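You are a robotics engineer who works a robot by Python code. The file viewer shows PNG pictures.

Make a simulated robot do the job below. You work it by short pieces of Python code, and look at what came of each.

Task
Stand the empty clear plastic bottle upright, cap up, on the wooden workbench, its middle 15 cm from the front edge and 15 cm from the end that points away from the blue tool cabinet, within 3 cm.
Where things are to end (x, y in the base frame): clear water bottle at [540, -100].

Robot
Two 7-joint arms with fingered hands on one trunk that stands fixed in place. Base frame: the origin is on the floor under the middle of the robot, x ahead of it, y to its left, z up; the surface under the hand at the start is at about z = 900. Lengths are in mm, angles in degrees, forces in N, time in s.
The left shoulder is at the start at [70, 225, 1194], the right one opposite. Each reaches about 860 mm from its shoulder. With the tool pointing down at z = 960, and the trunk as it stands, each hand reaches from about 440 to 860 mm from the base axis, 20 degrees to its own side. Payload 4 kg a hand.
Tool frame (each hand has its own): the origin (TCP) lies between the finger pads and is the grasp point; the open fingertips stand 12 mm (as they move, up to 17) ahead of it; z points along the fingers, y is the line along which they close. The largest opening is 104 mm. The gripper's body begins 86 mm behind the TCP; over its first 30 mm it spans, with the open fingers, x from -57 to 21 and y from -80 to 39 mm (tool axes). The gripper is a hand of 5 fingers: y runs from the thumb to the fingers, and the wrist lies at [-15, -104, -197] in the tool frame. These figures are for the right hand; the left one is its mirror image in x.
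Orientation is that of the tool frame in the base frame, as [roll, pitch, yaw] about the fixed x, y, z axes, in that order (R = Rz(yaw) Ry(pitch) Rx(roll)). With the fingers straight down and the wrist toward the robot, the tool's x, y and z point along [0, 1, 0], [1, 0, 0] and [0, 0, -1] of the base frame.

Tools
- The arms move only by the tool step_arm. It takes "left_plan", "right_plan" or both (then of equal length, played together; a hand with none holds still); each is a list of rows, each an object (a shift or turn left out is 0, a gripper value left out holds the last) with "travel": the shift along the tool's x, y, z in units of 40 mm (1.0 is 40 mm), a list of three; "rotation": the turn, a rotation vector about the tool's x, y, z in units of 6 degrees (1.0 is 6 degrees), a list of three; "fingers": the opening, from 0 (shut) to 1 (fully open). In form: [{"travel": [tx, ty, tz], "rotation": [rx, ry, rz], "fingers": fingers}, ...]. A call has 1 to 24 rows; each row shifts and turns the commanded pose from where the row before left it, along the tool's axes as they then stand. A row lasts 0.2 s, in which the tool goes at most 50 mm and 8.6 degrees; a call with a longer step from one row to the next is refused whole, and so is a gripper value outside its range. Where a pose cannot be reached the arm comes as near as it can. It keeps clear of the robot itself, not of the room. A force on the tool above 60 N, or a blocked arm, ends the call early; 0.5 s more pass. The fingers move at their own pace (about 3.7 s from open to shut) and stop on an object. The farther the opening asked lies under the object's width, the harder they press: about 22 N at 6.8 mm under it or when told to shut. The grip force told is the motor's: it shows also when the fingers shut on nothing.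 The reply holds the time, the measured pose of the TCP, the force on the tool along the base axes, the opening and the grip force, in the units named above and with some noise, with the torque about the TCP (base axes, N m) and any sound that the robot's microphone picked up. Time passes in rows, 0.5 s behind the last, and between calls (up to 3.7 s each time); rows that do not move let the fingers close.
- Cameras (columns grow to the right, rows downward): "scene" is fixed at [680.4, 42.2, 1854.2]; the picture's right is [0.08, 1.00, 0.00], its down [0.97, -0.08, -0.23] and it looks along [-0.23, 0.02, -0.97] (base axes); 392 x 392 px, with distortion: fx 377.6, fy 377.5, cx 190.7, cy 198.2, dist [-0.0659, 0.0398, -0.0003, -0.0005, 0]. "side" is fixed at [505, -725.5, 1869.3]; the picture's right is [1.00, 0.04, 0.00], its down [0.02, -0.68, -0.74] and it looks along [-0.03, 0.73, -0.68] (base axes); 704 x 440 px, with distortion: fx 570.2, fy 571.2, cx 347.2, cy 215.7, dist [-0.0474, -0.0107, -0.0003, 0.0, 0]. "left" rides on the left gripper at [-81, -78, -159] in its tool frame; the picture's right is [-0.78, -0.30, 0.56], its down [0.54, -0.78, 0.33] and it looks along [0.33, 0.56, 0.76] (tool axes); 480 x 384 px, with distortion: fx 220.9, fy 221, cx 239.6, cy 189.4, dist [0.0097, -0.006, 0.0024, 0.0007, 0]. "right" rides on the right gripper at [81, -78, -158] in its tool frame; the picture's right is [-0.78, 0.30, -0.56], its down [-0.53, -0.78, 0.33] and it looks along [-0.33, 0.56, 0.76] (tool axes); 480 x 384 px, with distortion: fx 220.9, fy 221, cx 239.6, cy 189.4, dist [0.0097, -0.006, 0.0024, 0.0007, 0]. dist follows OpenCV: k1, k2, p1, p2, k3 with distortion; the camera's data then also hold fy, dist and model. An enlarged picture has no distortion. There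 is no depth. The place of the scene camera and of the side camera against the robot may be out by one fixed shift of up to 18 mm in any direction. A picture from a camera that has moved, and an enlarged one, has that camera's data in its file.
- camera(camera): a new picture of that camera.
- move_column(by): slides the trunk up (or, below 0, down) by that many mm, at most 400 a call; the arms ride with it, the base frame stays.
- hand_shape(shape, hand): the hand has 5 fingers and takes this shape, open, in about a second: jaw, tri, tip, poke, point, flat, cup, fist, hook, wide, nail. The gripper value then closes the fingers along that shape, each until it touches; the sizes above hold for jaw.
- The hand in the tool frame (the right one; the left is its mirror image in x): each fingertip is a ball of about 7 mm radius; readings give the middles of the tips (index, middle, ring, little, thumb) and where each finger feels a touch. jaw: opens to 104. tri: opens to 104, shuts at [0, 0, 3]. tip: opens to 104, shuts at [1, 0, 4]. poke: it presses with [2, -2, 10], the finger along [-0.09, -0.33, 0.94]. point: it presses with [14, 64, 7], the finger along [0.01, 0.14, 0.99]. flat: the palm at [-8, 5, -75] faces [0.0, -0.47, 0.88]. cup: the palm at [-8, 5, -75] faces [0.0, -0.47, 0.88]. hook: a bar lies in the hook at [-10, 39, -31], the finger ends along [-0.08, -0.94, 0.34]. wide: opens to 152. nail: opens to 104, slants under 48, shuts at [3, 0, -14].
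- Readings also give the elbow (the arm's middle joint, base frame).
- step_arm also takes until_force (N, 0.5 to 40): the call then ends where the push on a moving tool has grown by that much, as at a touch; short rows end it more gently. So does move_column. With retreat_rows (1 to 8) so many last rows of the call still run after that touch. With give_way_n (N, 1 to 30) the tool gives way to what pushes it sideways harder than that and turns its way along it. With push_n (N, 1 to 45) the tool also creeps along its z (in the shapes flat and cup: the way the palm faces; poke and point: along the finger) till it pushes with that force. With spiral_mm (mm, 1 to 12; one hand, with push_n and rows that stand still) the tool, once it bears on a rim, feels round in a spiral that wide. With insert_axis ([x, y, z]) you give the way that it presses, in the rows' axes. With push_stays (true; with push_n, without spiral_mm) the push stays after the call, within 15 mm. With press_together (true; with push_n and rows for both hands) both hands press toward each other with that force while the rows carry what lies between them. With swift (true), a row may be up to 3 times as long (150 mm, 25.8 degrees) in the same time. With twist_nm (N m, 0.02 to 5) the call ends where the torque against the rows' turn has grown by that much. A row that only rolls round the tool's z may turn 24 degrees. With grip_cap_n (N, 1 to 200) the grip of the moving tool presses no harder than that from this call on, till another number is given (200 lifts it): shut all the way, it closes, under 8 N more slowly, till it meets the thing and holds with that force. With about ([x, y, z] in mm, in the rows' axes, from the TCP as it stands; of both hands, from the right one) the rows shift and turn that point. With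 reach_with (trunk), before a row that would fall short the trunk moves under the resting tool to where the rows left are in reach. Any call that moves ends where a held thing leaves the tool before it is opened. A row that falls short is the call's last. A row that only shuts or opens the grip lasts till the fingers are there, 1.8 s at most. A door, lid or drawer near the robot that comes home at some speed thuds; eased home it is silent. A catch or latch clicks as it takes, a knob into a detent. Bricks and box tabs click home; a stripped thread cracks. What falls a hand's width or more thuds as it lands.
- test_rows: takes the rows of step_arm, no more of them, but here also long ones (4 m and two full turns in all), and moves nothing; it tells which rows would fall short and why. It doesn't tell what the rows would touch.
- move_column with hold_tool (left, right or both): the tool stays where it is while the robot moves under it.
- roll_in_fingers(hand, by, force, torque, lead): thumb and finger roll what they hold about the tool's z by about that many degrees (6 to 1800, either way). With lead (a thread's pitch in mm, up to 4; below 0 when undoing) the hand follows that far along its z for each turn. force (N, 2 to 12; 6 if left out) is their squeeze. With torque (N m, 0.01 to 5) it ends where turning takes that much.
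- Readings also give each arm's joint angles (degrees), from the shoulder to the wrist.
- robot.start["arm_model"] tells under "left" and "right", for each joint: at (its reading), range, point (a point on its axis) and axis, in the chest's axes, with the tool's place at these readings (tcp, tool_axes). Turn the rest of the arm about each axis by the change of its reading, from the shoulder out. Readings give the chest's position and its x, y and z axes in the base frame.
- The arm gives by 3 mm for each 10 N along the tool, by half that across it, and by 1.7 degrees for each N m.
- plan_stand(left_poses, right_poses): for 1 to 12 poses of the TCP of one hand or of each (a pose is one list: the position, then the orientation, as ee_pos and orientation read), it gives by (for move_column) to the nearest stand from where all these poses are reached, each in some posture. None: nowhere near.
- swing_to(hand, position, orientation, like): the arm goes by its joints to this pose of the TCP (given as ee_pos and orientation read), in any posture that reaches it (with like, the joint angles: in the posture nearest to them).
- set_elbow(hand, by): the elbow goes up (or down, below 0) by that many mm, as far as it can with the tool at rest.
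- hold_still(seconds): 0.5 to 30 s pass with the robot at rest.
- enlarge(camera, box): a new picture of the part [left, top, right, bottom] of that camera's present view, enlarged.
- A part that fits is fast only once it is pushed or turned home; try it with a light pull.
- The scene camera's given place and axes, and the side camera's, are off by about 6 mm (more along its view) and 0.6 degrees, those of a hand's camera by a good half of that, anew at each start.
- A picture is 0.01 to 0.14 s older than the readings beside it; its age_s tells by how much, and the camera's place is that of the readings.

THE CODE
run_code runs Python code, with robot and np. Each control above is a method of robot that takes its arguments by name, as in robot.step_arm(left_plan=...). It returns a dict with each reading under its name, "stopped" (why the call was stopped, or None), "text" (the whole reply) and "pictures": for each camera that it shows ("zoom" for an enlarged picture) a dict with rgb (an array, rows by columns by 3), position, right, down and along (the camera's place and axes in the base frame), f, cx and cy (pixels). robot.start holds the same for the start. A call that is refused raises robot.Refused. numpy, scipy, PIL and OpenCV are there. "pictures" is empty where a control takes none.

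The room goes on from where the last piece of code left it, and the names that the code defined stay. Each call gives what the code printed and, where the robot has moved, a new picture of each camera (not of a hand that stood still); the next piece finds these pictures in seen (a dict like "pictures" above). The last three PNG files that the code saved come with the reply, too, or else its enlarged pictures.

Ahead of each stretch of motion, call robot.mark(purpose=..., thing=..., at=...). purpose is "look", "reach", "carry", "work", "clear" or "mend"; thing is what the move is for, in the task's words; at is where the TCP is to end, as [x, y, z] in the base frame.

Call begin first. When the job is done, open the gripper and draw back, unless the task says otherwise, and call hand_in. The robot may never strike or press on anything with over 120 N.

Request:
begin()

```text
The code runs in /workdir/runs/start0.
time: 0.0
left_ee_pos: [534.1, 303.7, 1222.4]
left_orientation: [-180.0, 0.1, 90.1]
left_force: [-0.2, -0.3, -0.7]
left_torque: [0.0, -0.01, -0.02]
left_finger_gap: 103.8
left_grasp_force: 0.0
left_shape: jaw
left_fingertips: [[-5.8, 57.7, 2.6], [10.8, 58.8, 4.1], [28.6, 60.5, 0.2], [43.0, 57.2, -19.4], [0.0, -59.4, 2.0]]
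left_joint angles: [80.3, 46.6, -30.1, 102.0, 62.3, -115.2, 32.6]
left_elbow: [301.4, 460.4, 1174.2]
right_ee_pos: [557.0, -203.4, 1203.4]
right_orientation: [179.9, -0.1, 90.1]
right_force: [0.2, 0.0, -0.7]
right_torque: [0.03, 0.01, 0.03]
right_finger_gap: 103.9
right_grasp_force: 0.1
right_shape: jaw
right_fingertips: [[6.2, 57.9, 2.9], [-10.4, 58.8, 3.6], [-27.4, 59.0, -0.3], [-42.8, 56.8, -18.6], [0.2, -59.6, 0.8]]
right_joint angles: [82.0, 34.2, -38.1, 101.9, 55.8, -115.2, 42.8]
right_elbow: [348.6, -398.0, 1170.7]
trunk travel left (down, up): [-689.0, 251.0]
chest position: [-0.4, -0.3, 1193.5]
chest axes: [[1.0, 0.0004, -0.0002], [-0.0004, 1.0, 0.0], [0.0002, 0.0, 1.0]]
at 0 s; pictures: scene, right, left, side
```

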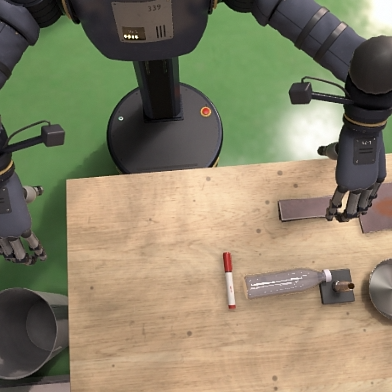

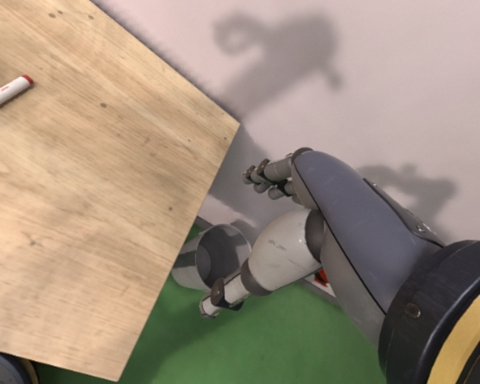

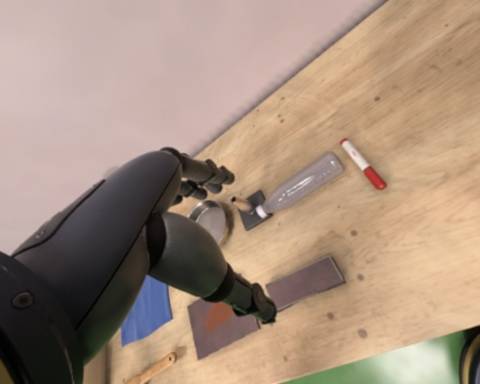

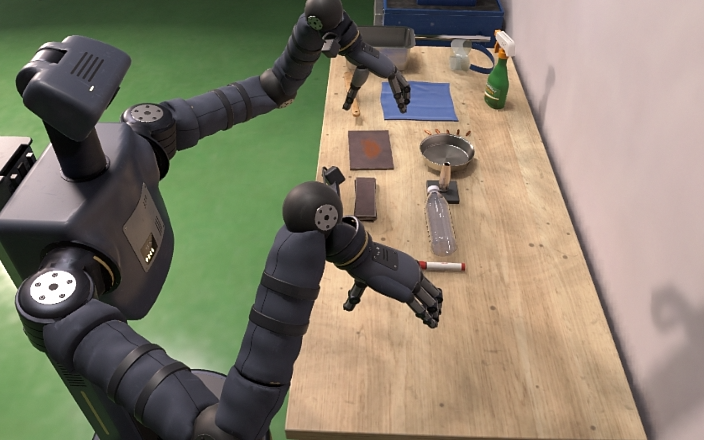

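```python
import json, cv2
from PIL import Image
print(robot.start.keys())
print(json.dumps(robot.start["arm_model"]))
for k,v in robot.start['pictures'].items():
    print(k,{a:b for a,b in v.items() if a!='rgb'})
z1=robot.enlarge(camera='scene',box=[210,210,370,370])['pictures']['zoom']
z2=robot.enlarge(camera='side',box=[380,150,510,280])['pictures']['zoom']
z3=robot.enlarge(camera='left',box=[220,110,400,254])['pictures']['zoom']
for i,z in enumerate([z1,z2,z3]):
    print({a:b for a,b in z.items() if a!='rgb'}, z['rgb'].shape)
    Image.fromarray(z['rgb']).save(f'z{i+1}.png')
```

```text
dict_keys(['stopped', 'text', 'time', 'left_ee_pos', 'left_orientation', 'left_force', 'left_torque', 'left_finger_gap', 'left_grasp_force', 'left_shape', 'left_fingertips', 'left_joint angles', 'left_elbow', 'right_ee_pos', 'right_orientation', 'right_force', 'right_torque', 'right_finger_gap', 'right_grasp_force', 'right_shape', 'right_fingertips', 'right_joint angles', 'right_elbow', 'trunk travel left (down, up)', 'chest position', 'chest axes', 'pictures', 'arm_model'])
{"left": {"at": [80.32, 46.61, -30.1, 101.98, 62.28, -115.17, 32.63], "range": [[-66.0, 170.0], [-23.0, 147.0], [-147.0, 147.0], [2.0, 144.0], [-164.0, 164.0], [-115.0, 115.0], [-172.0, 172.0]], "point": [[69.8, 154.9, 0.1], [69.8, 224.9, 0.1], [136.8, 296.9, -11.3], [303.3, 457.9, -22.2], [353.7, 422.2, 58.1], [428.1, 319.4, 226.4], [461.2, 319.4, 182.4]], "axis": [[0.0, -1.0, 0.0], [0.168, 0.0, 0.9858], [-0.6772, -0.7267, 0.1154], [0.5355, -0.5944, -0.6], [-0.353, 0.4879, -0.7984], [-0.4301, -0.8424, -0.3246], [-0.6019, -0.0004, 0.7986]], "slides": [false, false, false, false, false, false, false], "tcp": [532.6, 304.5, 29.1], "tool_axes": [[-0.0006, 1.0, 0.0], [1.0, 0.0006, 0.0001], [0.0001, 0.0, -1.0]]}, "right":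 {"at": [81.96, 34.18, -38.07, 101.95, 55.82, -115.17, 42.79], "range": [[-66.0, 170.0], [-23.0, 147.0], [-147.0, 147.0], [2.0, 144.0], [-164.0, 164.0], [-115.0, 115.0], [-172.0, 172.0]], "point": [[69.8, -155.1, 0.1], [69.8, -225.1, 0.1], [150.9, -280.7, -11.4], [349.1, -400.3, -23.5], [394.2, -348.1, 50.6], [451.9, -218.4, 206.5], [485.0, -218.4, 162.6]], "axis": [[0.0, -1.0, 0.0], [-0.1397, 0.0, -0.9902], [0.8191, -0.5618, -0.1156], [-0.3518, -0.6513, 0.6723], [0.2737, 0.6153, 0.7393], [0.543, -0.7333, 0.4093], [0.6022, 0.0002, -0.7984]], "slides": [false, false, false, false, false, false, false], "tcp": [556.4, -203.4, 9.3], "tool_axes": [[-0.0008, 1.0, -0.0003], [1.0, 0.0008, 0.0004], [0.0004, -0.0003, -1.0]]}}
scene {'position': array([ 680.4,   42.2, 1854.2]), 'right': array([0.0836, 0.9965, 0.    ]), 'down': array([ 0.9708, -0.0815, -0.2258]), 'along': array([-0.225 ,  0.0189, -0.9742]), 'f': 377.6, 'cx': 190.7, 'cy': 198.2, 'fy': 377.5, 'dist': array([-0.0659,  0.0398, -0.0003, -0.0005,  0.    ]), 'model': 'radial', 'age_s': 0.097}
right {'position': array([ 479.1, -121.6, 1362.2]), 'right': array([ 0.2965, -0.7758,  0.557 ]), 'down': array([-0.7767, -0.5352, -0.3321]), 'along': array([ 0.5558, -0.3341, -0.7612]), 'f': 220.9, 'cx': 239.6, 'cy': 189.4, 'fy': 221.0, 'dist': array([ 0.0097, -0.006 ,  0.0024,  0.0007,  0.    ]), 'model': 'radial', 'age_s': 0.048}
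left {'position': array([ 454.8,  223.1, 1382.2]), 'right': array([-0.2963, -0.7757, -0.5573]), 'down': array([-0.7773,  0.5349, -0.3313]), 'along': array([ 0.5551,  0.3351, -0.7613]), 'f': 220.9, 'cx': 239.6, 'cy': 189.4, 'fy': 221.0, 'dist': array([ 0.0097, -0.006 ,  0.0024,  0.0007,  0.    ]), 'model': 'radial', 'age_s': 0.048}
side {'position': array([ 505. , -725.5, 1869.3]), 'right': array([0.9994, 0.0359, 0.    ]), 'down': array([ 0.0243, -0.6772, -0.7354]), 'along': array([-0.0264,  0.735 , -0.6776]), 'f': 570.2, 'cx': 347.2, 'cy': 215.7, 'fy': 571.2, 'dist': array([-0.0474, -0.0107, -0.0003,  0.    ,  0.    ]), 'model': 'radial', 'age_s': 0.104}
{'position': array([ 680.4,   42.2, 1854.2]), 'right': array([0.0836, 0.9965, 0.    ]), 'down': array([ 0.9708, -0.0815, -0.2258]), 'along': array([-0.225 ,  0.0189, -0.9742]), 'f': 901.1, 'cx': -46.2, 'cy': -28.1, 'age_s': 0.097} (392, 392, 3)
{'position': array([ 505. , -725.5, 1869.3]), 'right': array([0.9994, 0.0359, 0.    ]), 'down': array([ 0.0243, -0.6772, -0.7354]), 'along': array([-0.0264,  0.735 , -0.6776]), 'f': 1931.4, 'cx': 19.3, 'cy': 223.0, 'age_s': 0.104} (442, 704, 3)
{'position': array([ 454.8,  223.1, 1382.2]), 'right': array([-0.2963, -0.7757, -0.5573]), 'down': array([-0.7773,  0.5349, -0.3313]), 'along': array([ 0.5551,  0.3351, -0.7613]), 'f': 589.7, 'cx': 52.9, 'cy': 212.0, 'age_s': 0.048} (384, 480, 3)
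at 0 s; pictures: z1.png, z2.png, z3.png
```

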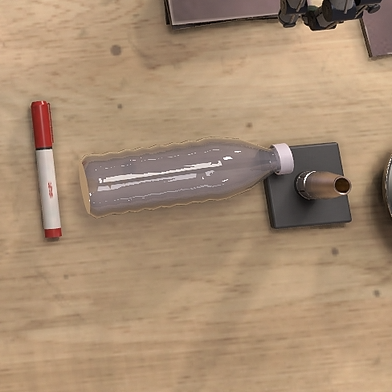

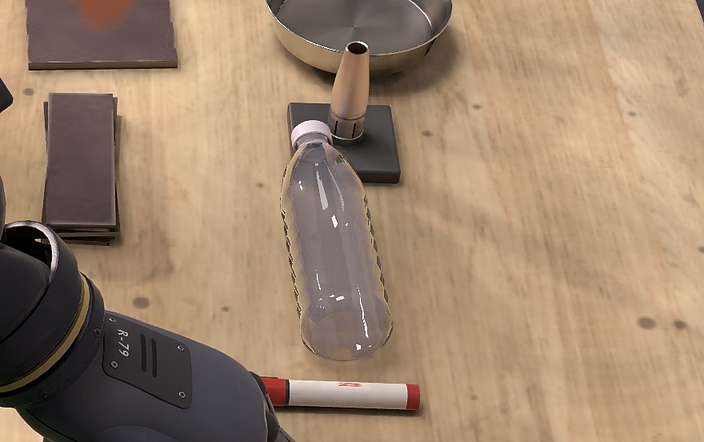

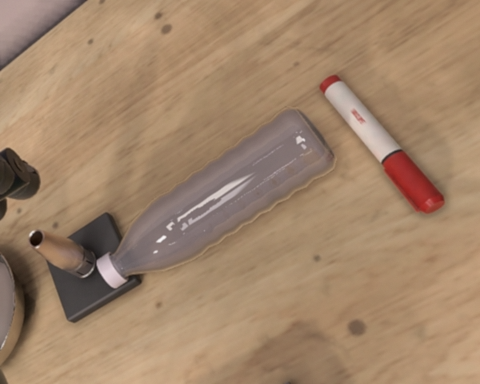

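```python
from scipy.spatial.transform import Rotation as Rot
def Kd(c):
    K=np.array([[c['f'],0,c['cx']],[0,c.get('fy',c['f']),c['cy']],[0,0,1.]]); d=np.array(c.get('dist',np.zeros(5)),float)
    return K,d
def ray(c,u,v):
    K,d=Kd(c)
    x,y=cv2.undistortPoints(np.array([[[u,v]]],float),K,d)[0,0]
    r=np.array(c['right'])*x+np.array(c['down'])*y+np.array(c['along'])
    return np.array(c['position'],float), r/np.linalg.norm(r)
def onz(c,u,v,z):
    o,r=ray(c,u,v); return o+r*(z-o[2])/r[2]
def tri(*obs):
    A=np.zeros((3,3));b=np.zeros(3);rs=[]
    for c,u,v in obs:
        o,r=ray(c,u,v);M=np.eye(3)-np.outer(r,r);A+=M;b+=M@o;rs.append((o,M))
    p=np.linalg.solve(A,b)
    return p.round(1),[round(float(np.linalg.norm(M@(p-o))),1) for o,M in rs]
def proj(c,P):
    K,d=Kd(c);P=np.atleast_2d(np.array(P,float))-np.array(c['position'])
    Q=P@np.array([c['right'],c['down'],c['along']]).T
    return cv2.projectPoints(Q,np.zeros(3),np.zeros(3),K,d)[0][:,0]
np.set_printoptions(suppress=True,precision=2,linewidth=160)
S=robot.start['pictures']
print('nozzle top',tri((z1,342,185),(z2,357,48),(z3,36,238)))
print('cap mid',tri((z1,283,158),(z2,311,133),(z3,110,270)))
print('marker far end',tri((z1,53,238),(z2,419,397),(z3,328,80)))
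print('plate corner far-right',tri((z1,271,226),(z2,399,176),(z3,108,213)))
print('bottle bottom',tri((z1,86,187),(z2,347,328),(z3,317,137)))
print('marker near end',tri((z1,40,101),(z3,433,208)))
print('bench near right corner',tri((S['scene'],66.5,180),(S['side'],286,431),(S['right'],118,381)))
for k,u,v in [('scene',66.5,180),('scene',70,390),('scene',330,160),('side',286,431),('side',330,60),('right',118,381),('right',240,123),('right',0,352)]:
    print(k,onz(S[k],u,v,900))
a=robot.enlarge(camera='scene',box=[238,250,305,317])['pictures']['zoom']
b=robot.enlarge(camera='scene',box=[295,250,362,317])['pictures']['zoom']
c=robot.enlarge(camera='left',box=[245,140,355,228])['pictures']['zoom']
for i,z in enumerate([a,b,c]):
    Image.fromarray(z['rgb']).resize((z['rgb'].shape[1]*2,z['rgb'].shape[0]*2),Image.BICUBIC).save(f'y{i+1}.png')
```

```text
nozzle top (array([ 711.7,  401.4, 1011.5]), [7.2, 1.5, 6.8])
cap mid (array([683. , 374.5, 951.4]), [8.4, 2.3, 7.1])
marker far end (array([742.5, 144.6, 917.5]), [8.4, 4.2, 7.0])
plate corner far-right (array([749.6, 362.7, 922.8]), [9.0, 1.5, 8.7])
bottle bottom (array([693.8, 180.5, 941.1]), [9.5, 4.3, 6.2])
marker near end (array([610.1, 145. , 901.1]), [6.7, 6.7])
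bench near right corner (array([ 384.7, -251.6,  910.4]), [7.1, 5.2, 7.0])
scene [ 383.46 -261.93  900.  ]
scene [ 899.65 -261.99  900.  ]
scene [386.48 441.83 900.  ]
side [ 378.11 -245.62  900.  ]
side [ 376.23 1144.39  900.  ]
right [ 385.61 -247.79  900.  ]
right [1032.07 -243.7   900.  ]
right [383.24 -88.18 900.  ]
at 0 s; pictures: y1.png, y2.png, y3.png
```

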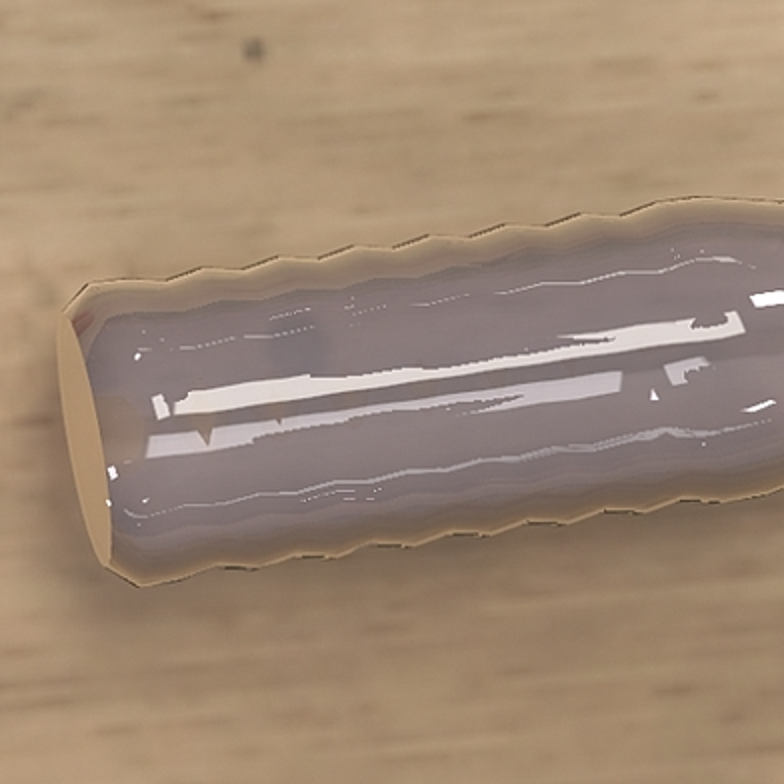

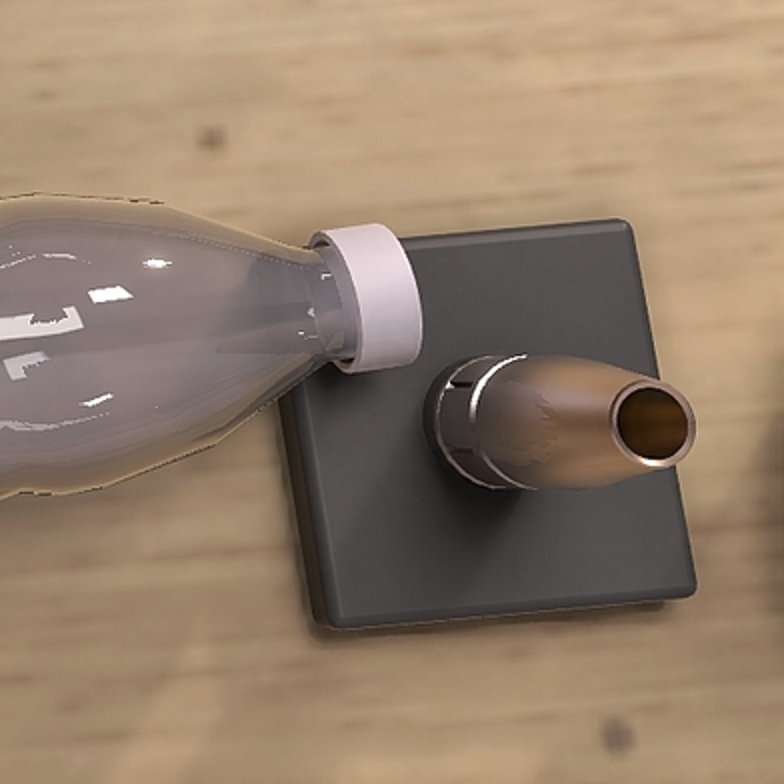

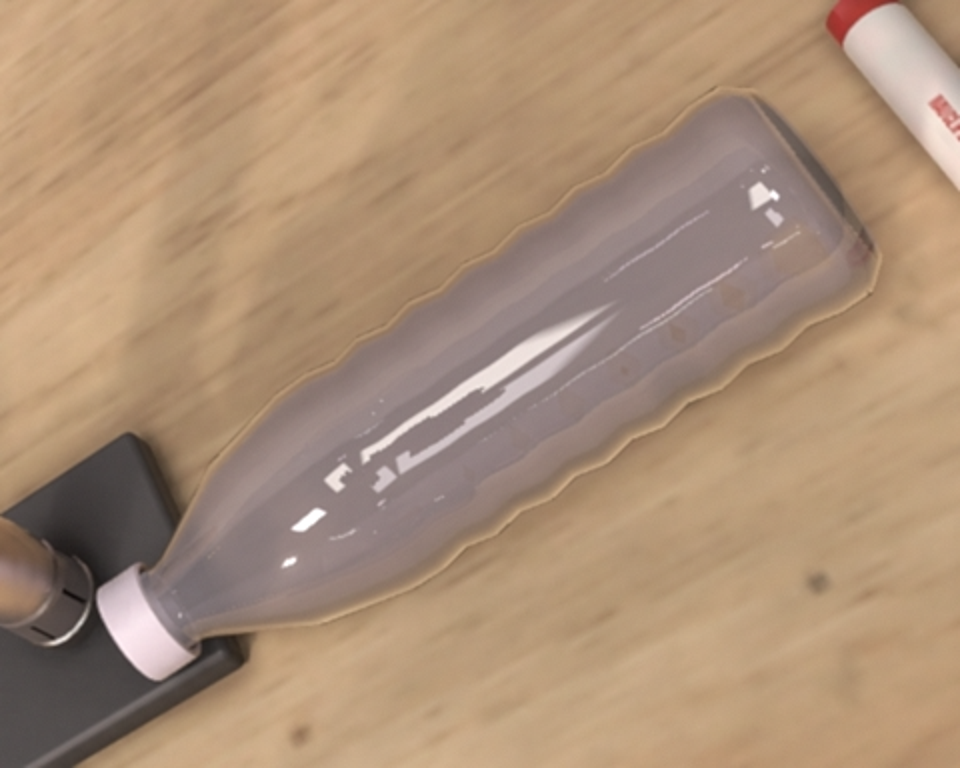

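```python
def ortho(c,x0,x1,y0,y1,z=900,s=1.0):
    xs=np.arange(x0,x1,s);ys=np.arange(y0,y1,s)
    X,Y=np.meshgrid(xs,ys,indexing='ij')
    P=np.stack([X.ravel(),Y.ravel(),np.full(X.size,z)],1)
    uv=proj(c,P).reshape(len(xs),len(ys),2).astype(np.float32)
    return cv2.remap(c['rgb'],uv[...,0],uv[...,1],cv2.INTER_CUBIC)
E={}
E['scene']=robot.enlarge(camera='scene',box=[150,150,392,392])['pictures']['zoom']
E['scene2']=robot.enlarge(camera='scene',box=[50,160,270,380])['pictures']['zoom']
E['side']=robot.enlarge(camera='side',box=[300,140,600,330])['pictures']['zoom']
E['side2']=robot.enlarge(camera='side',box=[275,220,660,440])['pictures']['zoom']
E['left']=robot.enlarge(camera='left',box=[170,110,480,380])['pictures']['zoom']
E['right']=robot.enlarge(camera='right',box=[0,0,260,260])['pictures']['zoom']
ims=[ortho(E[k],360,1060,-280,520,s=1.5) for k in E]
Image.fromarray(np.vstack([np.hstack(ims[0:6:2]),np.hstack(ims[1:6:2])])).save('o.png')
AM=robot.start['arm_model']
def fk(side,q,full=False):
    m=AM[side];R=np.eye(3);t=np.zeros(3);pts=[];axs=[]
    for i in range(7):
        p=np.array(m['point'][i]);ax=np.array(m['axis'][i]);ax=ax/np.linalg.norm(ax)
        pts.append(R@p+t);axs.append(R@ax)
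        Ri=Rot.from_rotvec(ax*np.radians(q[i]-m['at'][i])).as_matrix()
        t=R@(p-Ri@p)+t;R=R@Ri
    P=R@np.array(m['tcp'])+t;T=R@np.array(m['tool_axes']).T
    return (P,T,np.array(pts),np.array(axs)) if full else (P,T)
for e in [2,10,20,30,40,50,60,102]:
    q=list(AM['right']['at']);q[3]=e
    P,T,pts,axs=fk('right',q,True);print(e,np.linalg.norm(pts[5]-pts[1]))
```

```text
2 640.6311857071618
10 641.0821037756442
20 637.2590247066273
30 628.5907762401463
40 615.1435295514367
50 597.0199604207958
60 574.3584997698383
102 434.1285847212004
at 0 s; pictures: o.png
```

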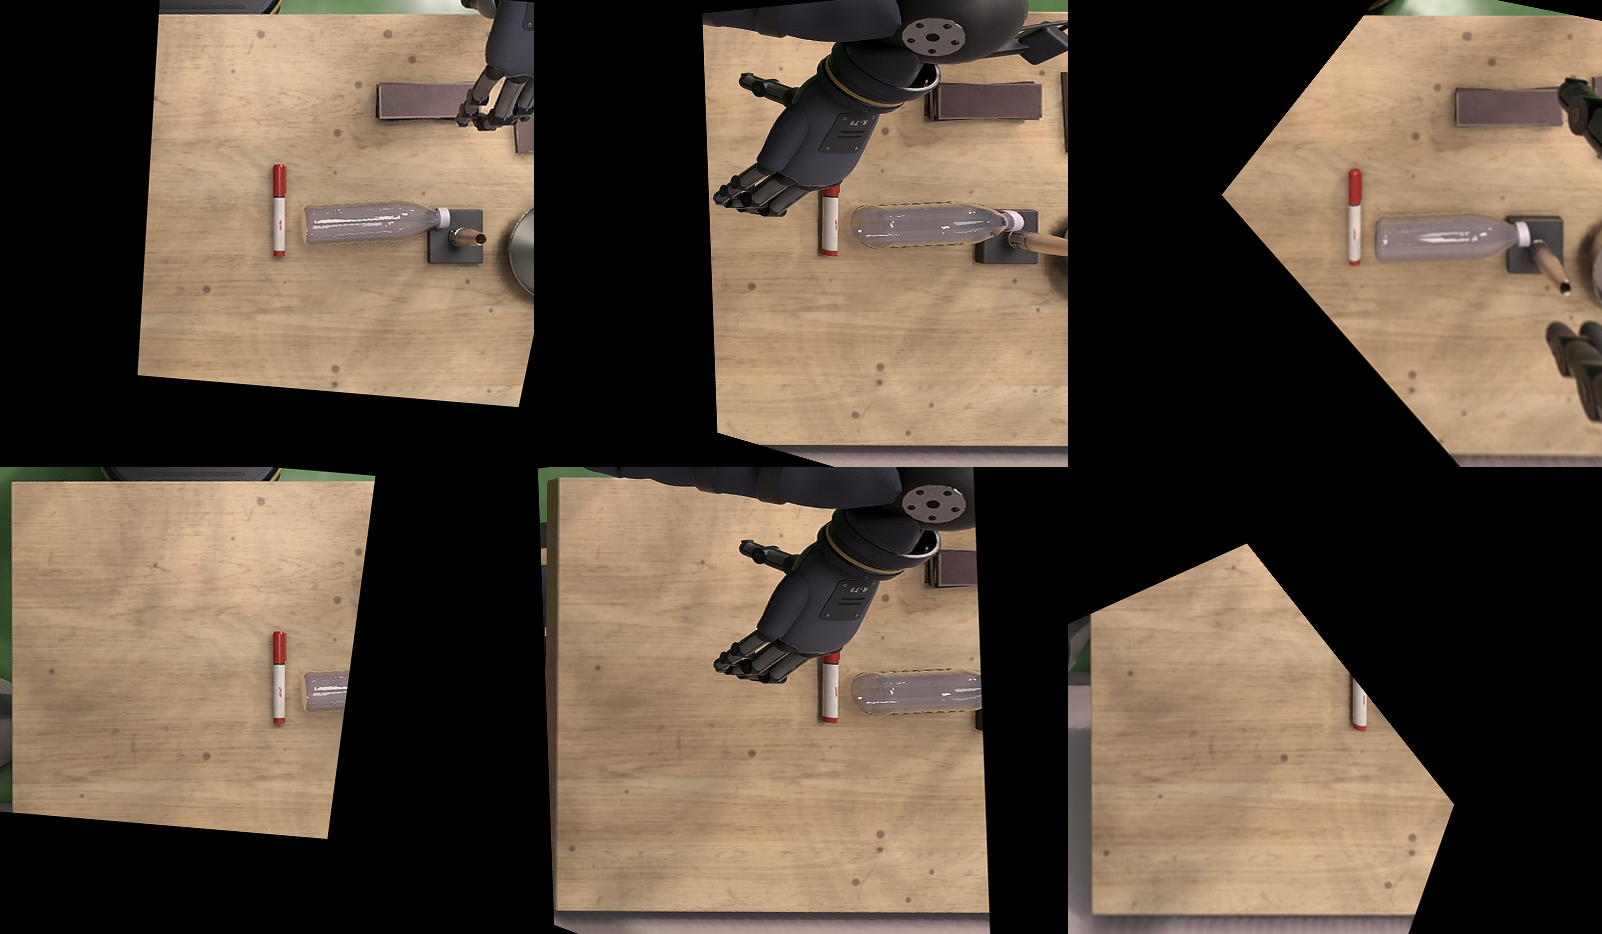

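```python
from scipy.optimize import least_squares
tiles={'scene':(0,0),'side':(534,0),'left':(1068,0),'scene2':(0,467),'side2':(534,467),'right':(1068,467)}
kn=[{'scene':(388,34),'left':(1467,36)},
{'scene':(337,133),'side':(886,132),'left':(1415,136)},
{'scene':(358,85),'left':(1437,87)},
{'scene':(206,289),'side':(752,287),'left':(1280,299),'right':(1284,758)},
{'scene':(335,369),'side':(880,367),'left':(1408,386),'right':(1412,838)},
{'scene':(334,384),'side':(879,382),'left':(1408,402),'right':(1412,853)},
{'side':(855,415),'right':(1388,885)},
{'scene2':(52,672),'side2':(598,668),'right':(1130,673)},
{'scene2':(82,795),'side2':(627,791),'right':(1160,796)},
{'side2':(572,848),'right':(1106,853)}]
def knot(c,x,y,z=900):
    o=ortho(c,x-12,x+12.01,y-12,y+12.01,z=z,s=0.5).astype(float).mean(2)
    g=cv2.GaussianBlur(o,(0,0),5)-cv2.GaussianBlur(o,(0,0),14)
    g=g[10:-10,10:-10]
    i,j=np.unravel_index(g.argmin(),g.shape)
    return proj(c,[x-7+i*.5,y-7+j*.5,z])[0]
obs=[];P0=[];flat=[]
for i,k in enumerate(kn):
    for t,(u,v) in k.items():
        x=360+1.5*(v-tiles[t][1]);y=-280+1.5*(u-tiles[t][0])
        obs.append((t.rstrip('2'),E[t],i,knot(E[t],x,y)))
    P0.append([x,y,900]);flat.append(True)
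def add(lst,fl):
    i=len(P0);P0.append(tri(*[(c,u,v) for n,c,u,v in lst])[0]);flat.append(fl)
    for n,c,u,v in lst: obs.append((n,c,i,np.array([u,v],float)))
    return i
ya,yb,yc=a,b,c
ic=add([('scene',S['scene'],66.5,180),('side',S['side'],286,431),('right',S['right'],118,381)],True)
inz=add([('scene',yb,652/2,423/2),('side',z2,357,48),('left',z3,36,238)],False)
ipl=add([('scene',yb,330/2,624/2),('side',z2,398,173),('left',yc,130/2,436/2)],False)
names=['scene','side','left','right']
def corr(c,d):
    R=Rot.from_rotvec(np.radians(d[3:])).as_matrix();c=dict(c)
    c['position']=np.array(c['position'])+d[:3]
    for k in ['right','down','along']: c[k]=R@np.array(c[k])
    return c
def unpack(x):
    D={n:x[6*i:6*i+6].copy() for i,n in enumerate(names)}
    for n in names[:2]: D[n][:3]+=x[24:27]
    return D,x[27],x[28:].reshape(-1,3)
def res(x):
    D,zt,P=unpack(x);r=[]
    for n,c,i,uv in obs:
        dist=np.linalg.norm(P[i]-c['position'])
        r+=list((proj(corr(c,D[n]),P[i])[0]-uv)/c['f']*dist/(0.7 if i<len(kn) else 1.3))
    for i,n in enumerate(names):
        s=1 if i<2 else .55
        r+=list(x[6*i:6*i+3]/(4*s))+list(x[6*i+3:6*i+6]/(.4*s))
    r+=list(x[24:27]/8);r.append((zt-900)/4)
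    r+=[(P[i][2]-zt)/.1 for i in range(len(P)) if flat[i]]
    r+=list((P[ic][:2]-[390,-250])/4)
    return np.array(r)
sol=least_squares(res,np.r_[np.zeros(27),900,np.array(P0).ravel()])
D,zt,PK=unpack(sol.x);print(sol.cost,D,zt,PK,sep='\n')
A_,B_,C_,Z2=corr(ya,D['scene']),corr(yb,D['scene']),corr(yc,D['left']),corr(z2,D['side'])
print('foot',tri((A_,85/2,441/2),(C_,814/2,175/2)))
print('cap lower rim',tri((B_,333/2,302/2),(C_,168/2,610/2)))
print('cap top',tri((B_,396/2,293/2),(C_,130/2,634/2)))
for p in [(92,283),(142,587),(700,196),(700,502),(430,235),(470,535)]: print(onz(A_,p[0]/2,p[1]/2,zt+32))
```

```text
177.60792810141123
{'scene': array([-6.8 ,  4.77,  3.87,  0.46, -0.23, -0.28]), 'side': array([-5.55,  6.2 ,  5.51, -0.38, -0.45,  0.  ]), 'left': array([ 8.05,  0.81, -6.85, -0.4 ,  1.38,  0.82]), 'right': array([-5.99, -2.07,  5.23,  0.13, -0.15, -0.14])}
908.476142952873
[[ 411.14  311.44  908.48]
 [ 556.94  238.43  908.46]
 [ 485.42  269.65  908.48]
 [ 788.49   41.29  908.45]
 [ 910.86  233.93  908.44]
 [ 933.52  231.49  908.56]
 [ 981.55  196.31  908.48]
 [ 662.13 -188.35  908.49]
 [ 847.22 -144.64  908.48]
 [ 932.03 -225.04  908.47]
 [ 381.4  -247.58  908.47]
 [ 712.4   413.27  998.92]
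 [ 750.87  375.94  909.78]]
foot (array([696. , 185.9, 922.9]), [0.4, 0.4])
cap lower rim (array([685.4, 381.2, 922.4]), [1.1, 1.1])
cap top (array([684.7, 394.3, 923.2]), [1.6, 1.6])
[663.78 188.28 940.48]
[725.3  191.11 940.48]
[657.3  317.21 940.48]
[718.74 307.76 940.48]
[660.26 259.77 940.48]
[721.05 259.59 940.48]
at 0 s; pictures: none, as the robot has not moved
```

```python
r=res(sol.x)
tl=[]
for j,(n,c,i,uv) in enumerate(obs):
    p=onz(c,*uv,900)
    print(n,i,uv,r[2*j:2*j+2],p)
    if i<len(kn):
        o=ortho(c,p[0]-25,p[0]+25,p[1]-25,p[1]+25,s=.5)[:100,:100].copy()
        o2=ortho(S[n],p[0]-25,p[0]+25,p[1]-25,p[1]+25,s=.5)[:100,:100].copy()
        for oo in (o,o2): cv2.circle(oo,(50,50),1,(255,0,0),-1)
        cv2.putText(o,f'{n}{i}',(2,12),0,.4,(0,0,255));tl.append(np.vstack([o,o2]))
while len(tl)%10: tl.append(np.zeros_like(tl[0]))
Image.fromarray(np.vstack([np.hstack(tl[i:i+10]) for i in range(0,len(tl),10)])).save('k.png')
```

```text
scene 0 [205.39  37.48] [-1.05  0.57] [411.49 299.52 900.  ]
left 0 [307.55 316.21] [-0.67  0.62] [414.48 317.03 900.  ]
scene 1 [172.29 128.76] [ 0.84 -0.73] [559.   225.51 900.  ]
side 1 [194.13 229.16] [-0.87 -1.04] [556.01 246.66 900.  ]
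left 1 [295.31 175.63] [ 0.61 -1.86] [563.5  241.02 900.  ]
scene 2 [185.9   83.33] [0.22 0.13] [486.49 257.01 900.  ]
left 2 [304.4  238.06] [0.19 0.02] [490.49 273.53 900.  ]
scene 3 [ 62.96 292.45] [-0.29 -1.56] [793.01  29.5  900.  ]
side 3 [447.9  388.46] [-1.29 -0.05] [789.03  46.14 900.  ]
left 3 [333.95 -21.44] [-2.47 -4.07] [801.55  30.99 900.  ]
right 3 [155.09 157.37] [-1.13  1.39] [795.52  44.01 900.  ]
scene 4 [199.97 366.06] [1.13 1.6 ] [912.5  222.49 900.  ]
side 4 [537.4  243.34] [ 1.59 -1.65] [910.05 238.67 900.  ]
left 4 [189.63   8.5 ] [ 7.6  -0.51] [944.6  234.55 900.  ]
right 4 [79.03 24.72] [-1.67 -2.18] [915.52 235.99 900.  ]
scene 5 [201.74 383.02] [-1.86  1.43] [935.5  221.98 900.  ]
side 5 [560.56 244.62] [ 0.96 -0.04] [933.55 237.67 900.  ]
left 5 [189.2   -2.22] [-1.84  7.88] [970.11 223.55 900.  ]
right 5 [91.13 19.87] [2.15 1.15] [938.52 235.49 900.  ]
side 6 [616.64 271.35] [0.18 0.  ] [982.06 201.67 900.  ]
right 6 [136.59  27.91] [-0.14  0.13] [987.03 199.5  900.  ]
scene 7 [ 76.04 224.92] [0.78 0.21] [ 666.03 -202.98  900.  ]
side 7 [299.82 366.37] [0.68 0.37] [ 660.51 -184.89  900.  ]
right 7 [253.5  308.75] [-0.19  1.06] [ 669.02 -186.97  900.  ]
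scene 8 [112.95 364.32] [ 1.03 -0.71] [ 852.53 -157.99  900.  ]
side 8 [472.98 334.21] [0.34 0.74] [ 846.54 -141.38  900.  ]
right 8 [280.68 209.22] [ 0.61 -0.2 ] [ 853.55 -142.48  900.  ]
side 9 [576.51 411.08] [-0.5  -0.17] [ 931.55 -223.39  900.  ]
right 9 [333.45 205.97] [ 0.8  -0.48] [ 938.57 -222.98  900.  ]
scene 10 [ 66.5 180. ] [-1.61  0.02] [ 383.46 -261.93  900.  ]
side 10 [286. 431.] [ 0.41 -1.4 ] [ 378.11 -245.62  900.  ]
right 10 [118. 381.] [ 0.03 -0.17] [ 385.61 -247.79  900.  ]
scene 11 [326.  211.5] [-0.52 -0.57] [718.3  440.66 900.  ]
side 11 [357.  48.] [-1.22  2.11] [736.85 547.88 900.  ]
left 11 [ 36. 238.] [-3.01 -1.28] [790.67 464.8  900.  ]
scene 12 [165. 312.] [ 0.64 -1.55] [754.18 363.87 900.  ]
side 12 [398. 173.] [-1.34  2.61] [753.64 392.47 900.  ]
left 12 [ 65. 218.] [-2.53 -2.51] [766.89 380.58 900.  ]
at 0 s; pictures: k.png
```

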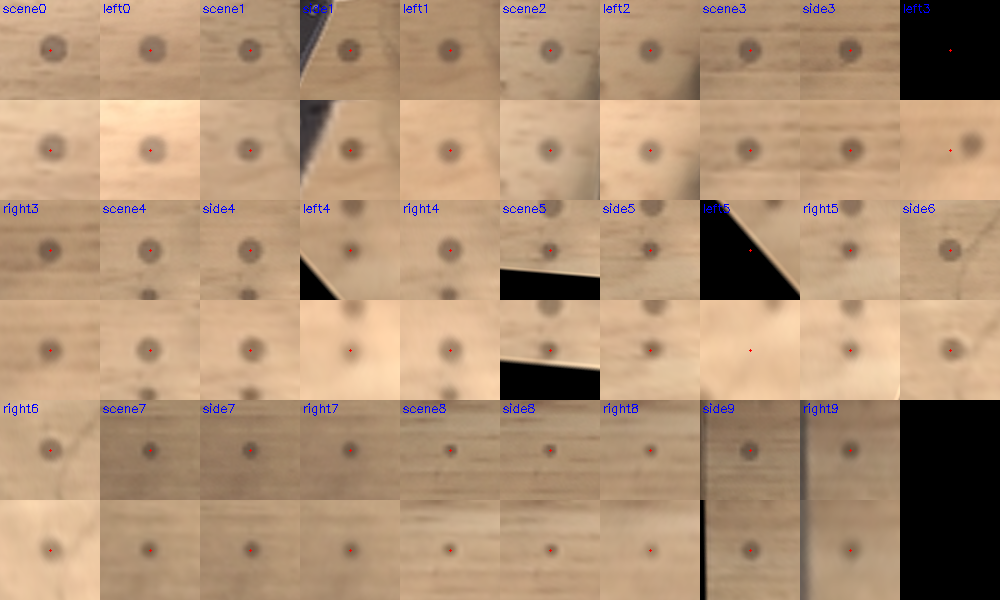

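```python
fix={3:(799,42),4:(921,235),5:(944.6,234.5)}
for j,(n,c,i,uv) in enumerate(obs):
    if n=='left' and i in fix: obs[j]=(n,S['left'],i,knot(S['left'],*fix[i]))
sol=least_squares(res,np.r_[np.zeros(27),900,np.array(P0).ravel()])
D,zt,PK=unpack(sol.x);print(sol.cost,D,zt,PK,sep='\n')
A_,B_,C_,Z2=corr(ya,D['scene']),corr(yb,D['scene']),corr(yc,D['left']),corr(z2,D['side'])
print('foot',tri((A_,85/2,441/2),(C_,814/2,175/2)))
print('cap lower rim',tri((B_,333/2,302/2),(C_,168/2,610/2)))
print('cap top',tri((B_,396/2,293/2),(C_,130/2,634/2)))
for p in [(92,283),(142,587),(700,196),(700,502),(430,235),(470,535)]: print(onz(A_,p[0]/2,p[1]/2,zt+32))
```

```text
9.58514252194025
{'scene': array([ 6.48,  5.32,  1.15,  0.52,  0.19, -0.17]), 'side': array([ 5.39,  2.29,  1.37, -0.22, -0.27,  0.16]), 'left': array([ 1.49, -0.13, -2.1 , -0.11,  0.15,  0.13]), 'right': array([-0.91, -0.78,  1.31,  0.01, -0.18, -0.01])}
902.4799309234918
[[ 414.99  314.95  902.48]
 [ 562.8   240.13  902.48]
 [ 490.28  272.01  902.48]
 [ 795.93   43.15  902.48]
 [ 916.45  235.58  902.48]
 [ 939.53  234.97  902.48]
 [ 988.26  199.08  902.48]
 [ 668.85 -187.69  902.49]
 [ 854.36 -143.36  902.48]
 [ 939.63 -224.11  902.47]
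 [ 386.72 -247.86  902.47]
 [ 719.14  413.52  999.74]
 [ 757.33  375.2   912.05]]
foot (array([701.5, 185.2, 928.4]), [0.9, 0.9])
cap lower rim (array([691.1, 379.6, 931.1]), [0.3, 0.3])
cap top (array([690.5, 392.5, 932.2]), [0.7, 0.7])
[670.02 190.38 934.48]
[731.74 193.26 934.48]
[663.25 319.85 934.48]
[724.94 310.35 934.48]
[666.34 262.16 934.48]
[727.35 261.99 934.48]
at 0 s; pictures: none, as the robot has not moved
```

```python
foot=np.array([701.0,185,931.5]);capt=np.array([690.3,392.5,931.5])
ax_=(capt-foot)/np.linalg.norm(capt-foot)
def rv(v,deg): return Rot.from_rotvec(np.array(v,float)/np.linalg.norm(v)*np.radians(deg)).as_matrix()
def ik(side,P,T,cz,q0,w=1e-3,mid=False):
    rg=np.array(AM[side]['range']);Pc=np.array(P)-[0,0,cz];m=rg.mean(1);hw=(rg[:,1]-rg[:,0])/2
    def f(q):
        p,t=fk(side,q)
        return np.r_[p-Pc,np.degrees(Rot.from_matrix(t@T.T).as_rotvec())*3,w*(q-q0),(0.3*((q-m)/hw)**3 if mid else [])]
    s=least_squares(f,np.clip(q0,rg[:,0]+.01,rg[:,1]-.01),bounds=(rg[:,0],rg[:,1]),max_nfev=60)
    return s.x,np.linalg.norm(s.fun[:6]),np.minimum(s.x-rg[:,0],rg[:,1]-s.x).min()
def grasp(h,th,ph):
    # th>0: wrist toward the cap; ph>0: wrist toward the robot
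    z=np.array([0,0,-1.]);T=np.array([ax_,np.cross(z,ax_),z]).T
    return foot+ax_*h, T@rv([1,0,0],-ph)@rv([0,1,0],-th)
def place(h,th,yaw):
    # yaw: heading of tool z
    z=np.array([np.cos(np.radians(yaw)),np.sin(np.radians(yaw)),0]);x=np.array([0,0,1.])
    return np.array([540,-100,901+h]),np.array([x,np.cross(z,x),z]).T@rv([0,1,0],-th)
def pose(P,T): return [float(v) for v in np.r_[P,Rot.from_matrix(T).as_euler('xyz',degrees=True)]]
print(grasp(90,20,20)[1])
for side,h,ths,phs,yaws,czs in [('right',80,[0],[25,30],[60,90],[1194,1080]),('left',95,[15,30],[0,15],[-30,0,30,60],[1194,1300])]:
    q0=np.array(AM[side]['at'])
    for cz in czs:
        for th in ths:
            for ph in phs:
                q,e,m=ik(side,*grasp(h,th,ph),cz,q0,mid=True);print(side,cz,'pick',th,ph,q.round(),round(e,1),round(m),fk(side,q,True)[2][3].round())
            for yw in yaws:
                q2,e,m=ik(side,*place(h,th,yw),cz,q,mid=True);print(side,cz,'   place',th,yw,q2.round(),round(e,1),round(m),fk(side,q2,True)[2][3].round())
```

```text
[[ 0.07  0.94  0.34]
 [ 0.94  0.05 -0.33]
 [-0.32  0.34 -0.88]]
right 1194 pick 0 25 [ 73. -23. -90.  39.  11. -52.  85.] 35.8 0 [353. -78. -86.]
right 1194 pick 0 30 [ 71. -23. -90.  40.   4. -53.  89.] 33.7 0 [350. -78. -95.]
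right 1194    place 0 60 [ -1.  24. -18. 118.   8. -18. 104.] 0.0 26 [  81. -351. -305.]
right 1194    place 0 90 [ 14.  38. -24. 101. 116. -28.  16.] 0.0 43 [ 152. -421. -253.]
right 1080 pick 0 25 [ 87. -23. -90.  43.  27. -59.  79.] 28.9 0 [365. -78. -15.]
right 1080 pick 0 30 [ 85. -23. -90.  45.  19. -60.  83.] 25.7 0 [365. -78. -25.]
right 1080    place 0 60 [  9.  24. -15. 131.  15. -41. 104.] 0.0 13 [ 139. -353. -297.]
right 1080    place 0 90 [ 19.  32. -11. 112.  88. -41.  51.] 0.0 32 [ 180. -399. -259.]
left 1194 pick 15 0 [ 58.  41. -47.  74.  58. -62.  29.] 0.0 53 [ 296.  431. -126.]
left 1194 pick 15 15 [ 45.  44. -38.  85.  45. -49.  33.] 0.0 59 [ 257.  443. -164.]
left 1194    place 15 -30 [ 65.  31. -85. 108.  33. -13. -45.] 0.0 36 [ 336.  380. -119.]
left 1194    place 15 0 [ 49.  17. -74. 114.  -8. -55. -21.] 0.0 30 [ 314.  303. -208.]
left 1194    place 15 30 [ 59.  -0. -87. 101. -18. -92.   1.] 0.0 23 [ 354.  205. -167.]
left 1194    place 15 60 [  55.  -19.  -80.   73.  -29. -110.    3.] 0.0 4 [ 322.   97. -171.]
left 1194 pick 30 0 [ 52.  41. -38.  69.  71. -57.  22.] 0.0 58 [ 282.  432. -145.]
left 1194 pick 30 15 [ 40.  42. -30.  79.  66. -43.  18.] 0.0 65 [ 245.  440. -179.]
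left 1194    place 30 -30 [ 58.  26. -66. 105.  65. -38. -72.] 0.0 39 [ 333.  351. -156.]
left 1194    place 30 0 [ 59.  17. -74. 113.  14. -60. -17.] 0.0 31 [ 347.  304. -162.]
left 1194    place 30 30 [ 77.   2. -94. 103.  10. -90.  20.] 0.0 25 [391. 216. -77.]
left 1194    place 30 60 [  83.  -16.  -99.   80.   24. -109.   38.] 0.0 6 [380. 118. -39.]
left 1300 pick 15 0 [ 43.  30. -29.  65.  46. -57.  17.] 0.0 53 [ 281.  381. -201.]
left 1300 pick 15 15 [ 39.  40. -42.  75.  42. -35.  31.] 0.0 63 [ 246.  426. -194.]
left 1300    place 15 -30 [ 55.  28. -87.  97.   0.  -3. -23.] 0.0 47 [ 315.  365. -173.]
left 1300    place 15 0 [ 35.  16. -72. 103. -24. -41. -17.] 0.0 39 [ 257.  299. -262.]
left 1300    place 15 30 [ 33.  -1. -75.  90. -42. -73.  -5.] 0.0 22 [ 253.  197. -273.]
left 1300    place 15 60 [ 42. -21. -78.  61. -41. -98.  11.] 0.0 2 [ 273.   89. -223.]
left 1300 pick 30 0 [ 41.  30. -23.  58.  63. -54.   7.] 0.0 53 [ 275.  382. -206.]
left 1300 pick 30 15 [ 38.  40. -39.  67.  77. -29.   4.] 0.0 63 [ 242.  427. -197.]
left 1300    place 30 -30 [ 51.  25. -74.  97.  65. -26. -82.] 0.0 47 [ 310.  349. -190.]
left 1300    place 30 0 [ 39.  15. -69. 104.   1. -48. -25.] 0.0 38 [ 280.  295. -245.]
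left 1300    place 30 30 [ 40.   0. -75.  95. -22. -78.  -1.] 0.0 23 [ 287.  209. -249.]
left 1300    place 30 60 [  49.  -16.  -81.   71.  -20. -101.   20.] 0.0 7 [ 309.  116. -200.]
at 0 s; pictures: none, as the robot has not moved
```

```python
last=robot.start
def cur(r=None):
    r=r or last
    return np.array(r['left_ee_pos'],float),Rot.from_euler('xyz',r['left_orientation'],degrees=True).as_matrix()
def mkrows(P,T,path):
    out=[]
    for w in path:
        p,t=w[:2]
        row={'travel':[float(v) for v in T.T@(p-P)/40],'rotation':[float(v) for v in np.degrees(Rot.from_matrix(T.T@t).as_rotvec())/6]}
        if len(w)>2 and w[2] is not None: row['fingers']=float(w[2])
        out.append(row);P,T=p,t
    return out
def bez(pts,s):
    pts=[np.array(p,float) for p in pts]
    while len(pts)>1: pts=[a*(1-s)+b*s for a,b in zip(pts,pts[1:])]
    return pts[0]
def slerp(T0,T1,s): return T0@Rot.from_rotvec(Rot.from_matrix(T0.T@T1).as_rotvec()*s).as_matrix()
def sm(s): s=np.clip(s,0,1); return s*s*(3-2*s)
def peak(rows): return max(np.linalg.norm(r['travel'])*40 for r in rows),max(np.linalg.norm(r['rotation'])*6 for r in rows)
Pg,Tg=grasp(85,20,0);Pg=Pg+[0,0,5]
Ppre=Pg-Tg[:,2]*70
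Ps,Ts=cur();N=12
reach=[(bez([Ps,Ppre-Tg[:,2]*90,Ppre],sm(i/N)),slerp(Ts,Tg,sm(i/N))) for i in range(1,N+1)]
rows1=mkrows(Ps,Ts,reach);print(peak(rows1),Pg,Ppre)
Pp,Tp=place(85,20,0)
M=8
carry=[(bez([Pg,Pg+[-15,-20,150],Pp+[20,60,90],Pp+[0,0,30]],i/M),slerp(Tg,Tp,i/M)) for i in range(1,M+1)]
print(robot.test_rows(left_plan=mkrows(Ps,Ts,reach+[(Pg,Tg)]+carry+[(Pp,Tp),(Pp-Tp[:,2]*70,Tp),(Pp-Tp[:,2]*90+[0,100,80],Tp)]))['text'])
```

```text
(np.float64(37.878208714791576), np.float64(2.489394720941467)) [696.62 269.89 936.5 ] [ 695.39  293.8  1002.28]
every row is in reach
left fingertips at the last pose, as now bent (base frame): [[455.0, -57.0, 1090.0], [461.0, -58.0, 1105.0], [463.0, -59.0, 1123.0], [451.0, -56.0, 1143.0], [456.0, 60.0, 1096.0]]
at 0 s; pictures: scene, side
```

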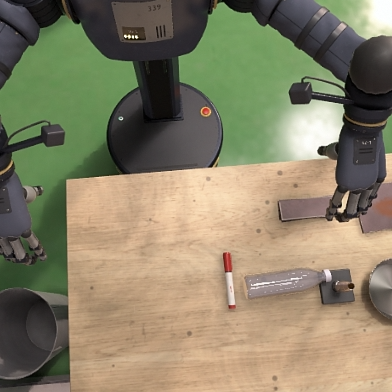

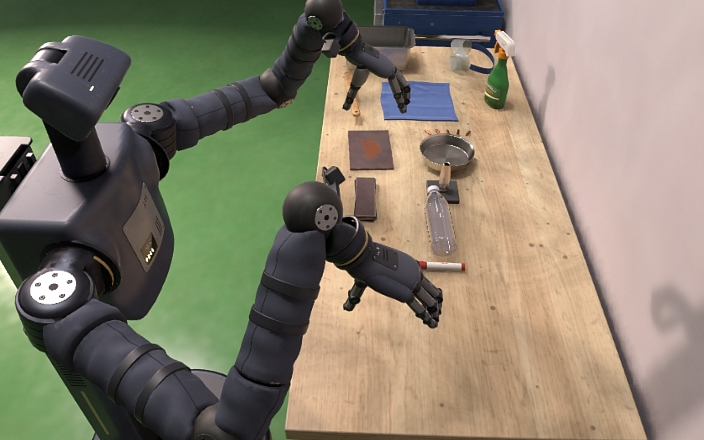

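```python
robot.mark(purpose='reach',thing='clear plastic bottle',at=[float(v) for v in Pg])
last=robot.step_arm(left_plan=rows1);print(last['text'])
```

```text
time: 2.9
left_ee_pos: [693.9, 294.7, 1001.1]
left_orientation: [179.9, 20.0, 92.7]
left_force: [-0.3, 0.3, 0.0]
left_torque: [-0.02, 0.04, 0.0]
left_finger_gap: 103.8
left_grasp_force: 0.1
left_shape: jaw
left_fingertips: [[-5.8, 57.7, 2.6], [10.8, 58.8, 4.1], [28.6, 60.5, 0.2], [43.0, 57.2, -19.4], [0.0, -59.4, 2.0]]
left_joint angles: [59.3, 40.8, -36.1, 73.7, 61.2, -70.6, 24.8]
left_elbow: [297.9, 432.5, 1076.1]
right_ee_pos: [556.7, -203.7, 1203.4]
right_orientation: [179.9, -0.1, 90.1]
right_force: [0.2, -0.9, 0.3]
right_torque: [0.0, -0.03, -0.02]
right_finger_gap: 103.9
right_grasp_force: 0.1
right_shape: jaw
right_fingertips: [[6.2, 57.9, 2.9], [-10.4, 58.8, 3.6], [-27.4, 59.0, -0.3], [-42.8, 56.8, -18.6], [0.2, -59.6, 0.8]]
right_joint angles: [81.8, 34.2, -38.1, 102.0, 55.8, -115.1, 42.8]
right_elbow: [349.3, -404.3, 1167.5]
left joints allow a turn about the tool's z of: [70.0, -100.0]
trunk travel left (down, up): [-689.0, 251.0]
chest position: [-0.5, 0.9, 1194.2]
chest axes: [[1.0, 0.0, -0.0002], [0.0, 1.0, -0.0002], [0.0002, 0.0002, 1.0]]
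at 3 s; pictures: scene, left, side
```

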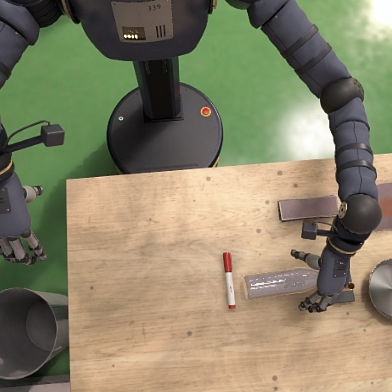

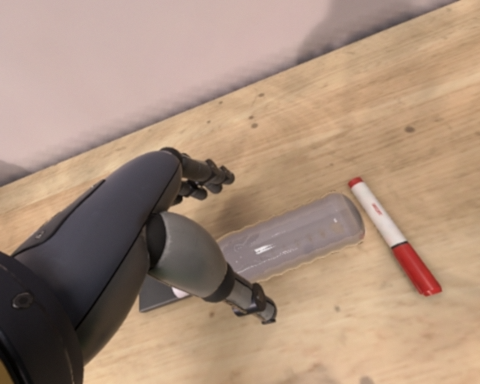

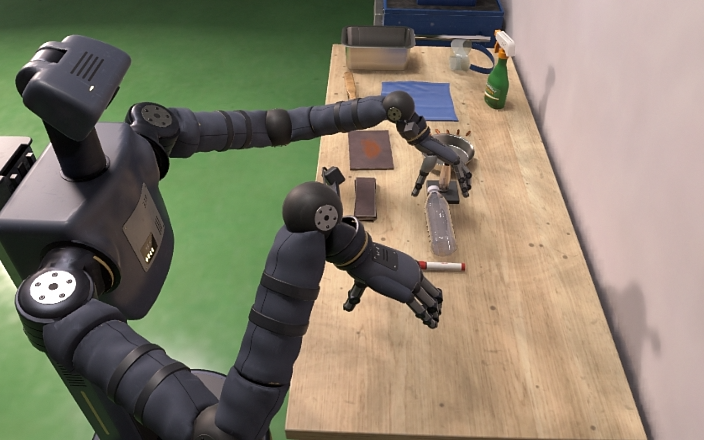

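```python
prof=[(0,25.5),(6,31),(30,31),(60,31),(90,31),(128,31),(148,29.5),(170,22),(190,13),(194,15.3),(208,15.3)]
def rings(f,a):
    u=np.cross(a,[.3,.2,.9] if abs(a[2])<.8 else [1,0,0]);u/=np.linalg.norm(u);v=np.cross(a,u);t=np.linspace(0,2*np.pi,49)
    return [f+a*s+r*(np.outer(np.cos(t),u)+np.outer(np.sin(t),v)) for s,r in prof]
def cleft(c):
    T=cur()[1]@Ts.T;d=D['left'];return corr(c,np.r_[T@d[:3],T@d[3:]])
def overlay(c,f,a,name,k=2):
    im=cv2.resize(c['rgb'],None,fx=k,fy=k,interpolation=cv2.INTER_CUBIC)
    if f is not None:
        for R in rings(f,a): cv2.polylines(im,[((proj(c,R)+.5)*k-.5).round().astype(np.int32)],True,(0,255,0),1)
    P,T=cur()
    for p in proj(c,P+np.array(last['left_fingertips'])@T.T): cv2.circle(im,tuple(int(x) for x in (p+.5)*k),3,(255,0,0),-1)
    Image.fromarray(im).save(name)
overlay(cleft(robot.enlarge(camera='left',box=[160,150,390,334])['pictures']['zoom']),foot,ax_,'a.png')
overlay(corr(robot.enlarge(camera='side',box=[390,140,500,270])['pictures']['zoom'],D['side']),foot,ax_,'b.png')
overlay(corr(robot.enlarge(camera='scene',box=[235,215,360,340])['pictures']['zoom'],D['scene']),foot,ax_,'c.png')
```

```text
at 3 s; pictures: a.png, b.png, c.png
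```

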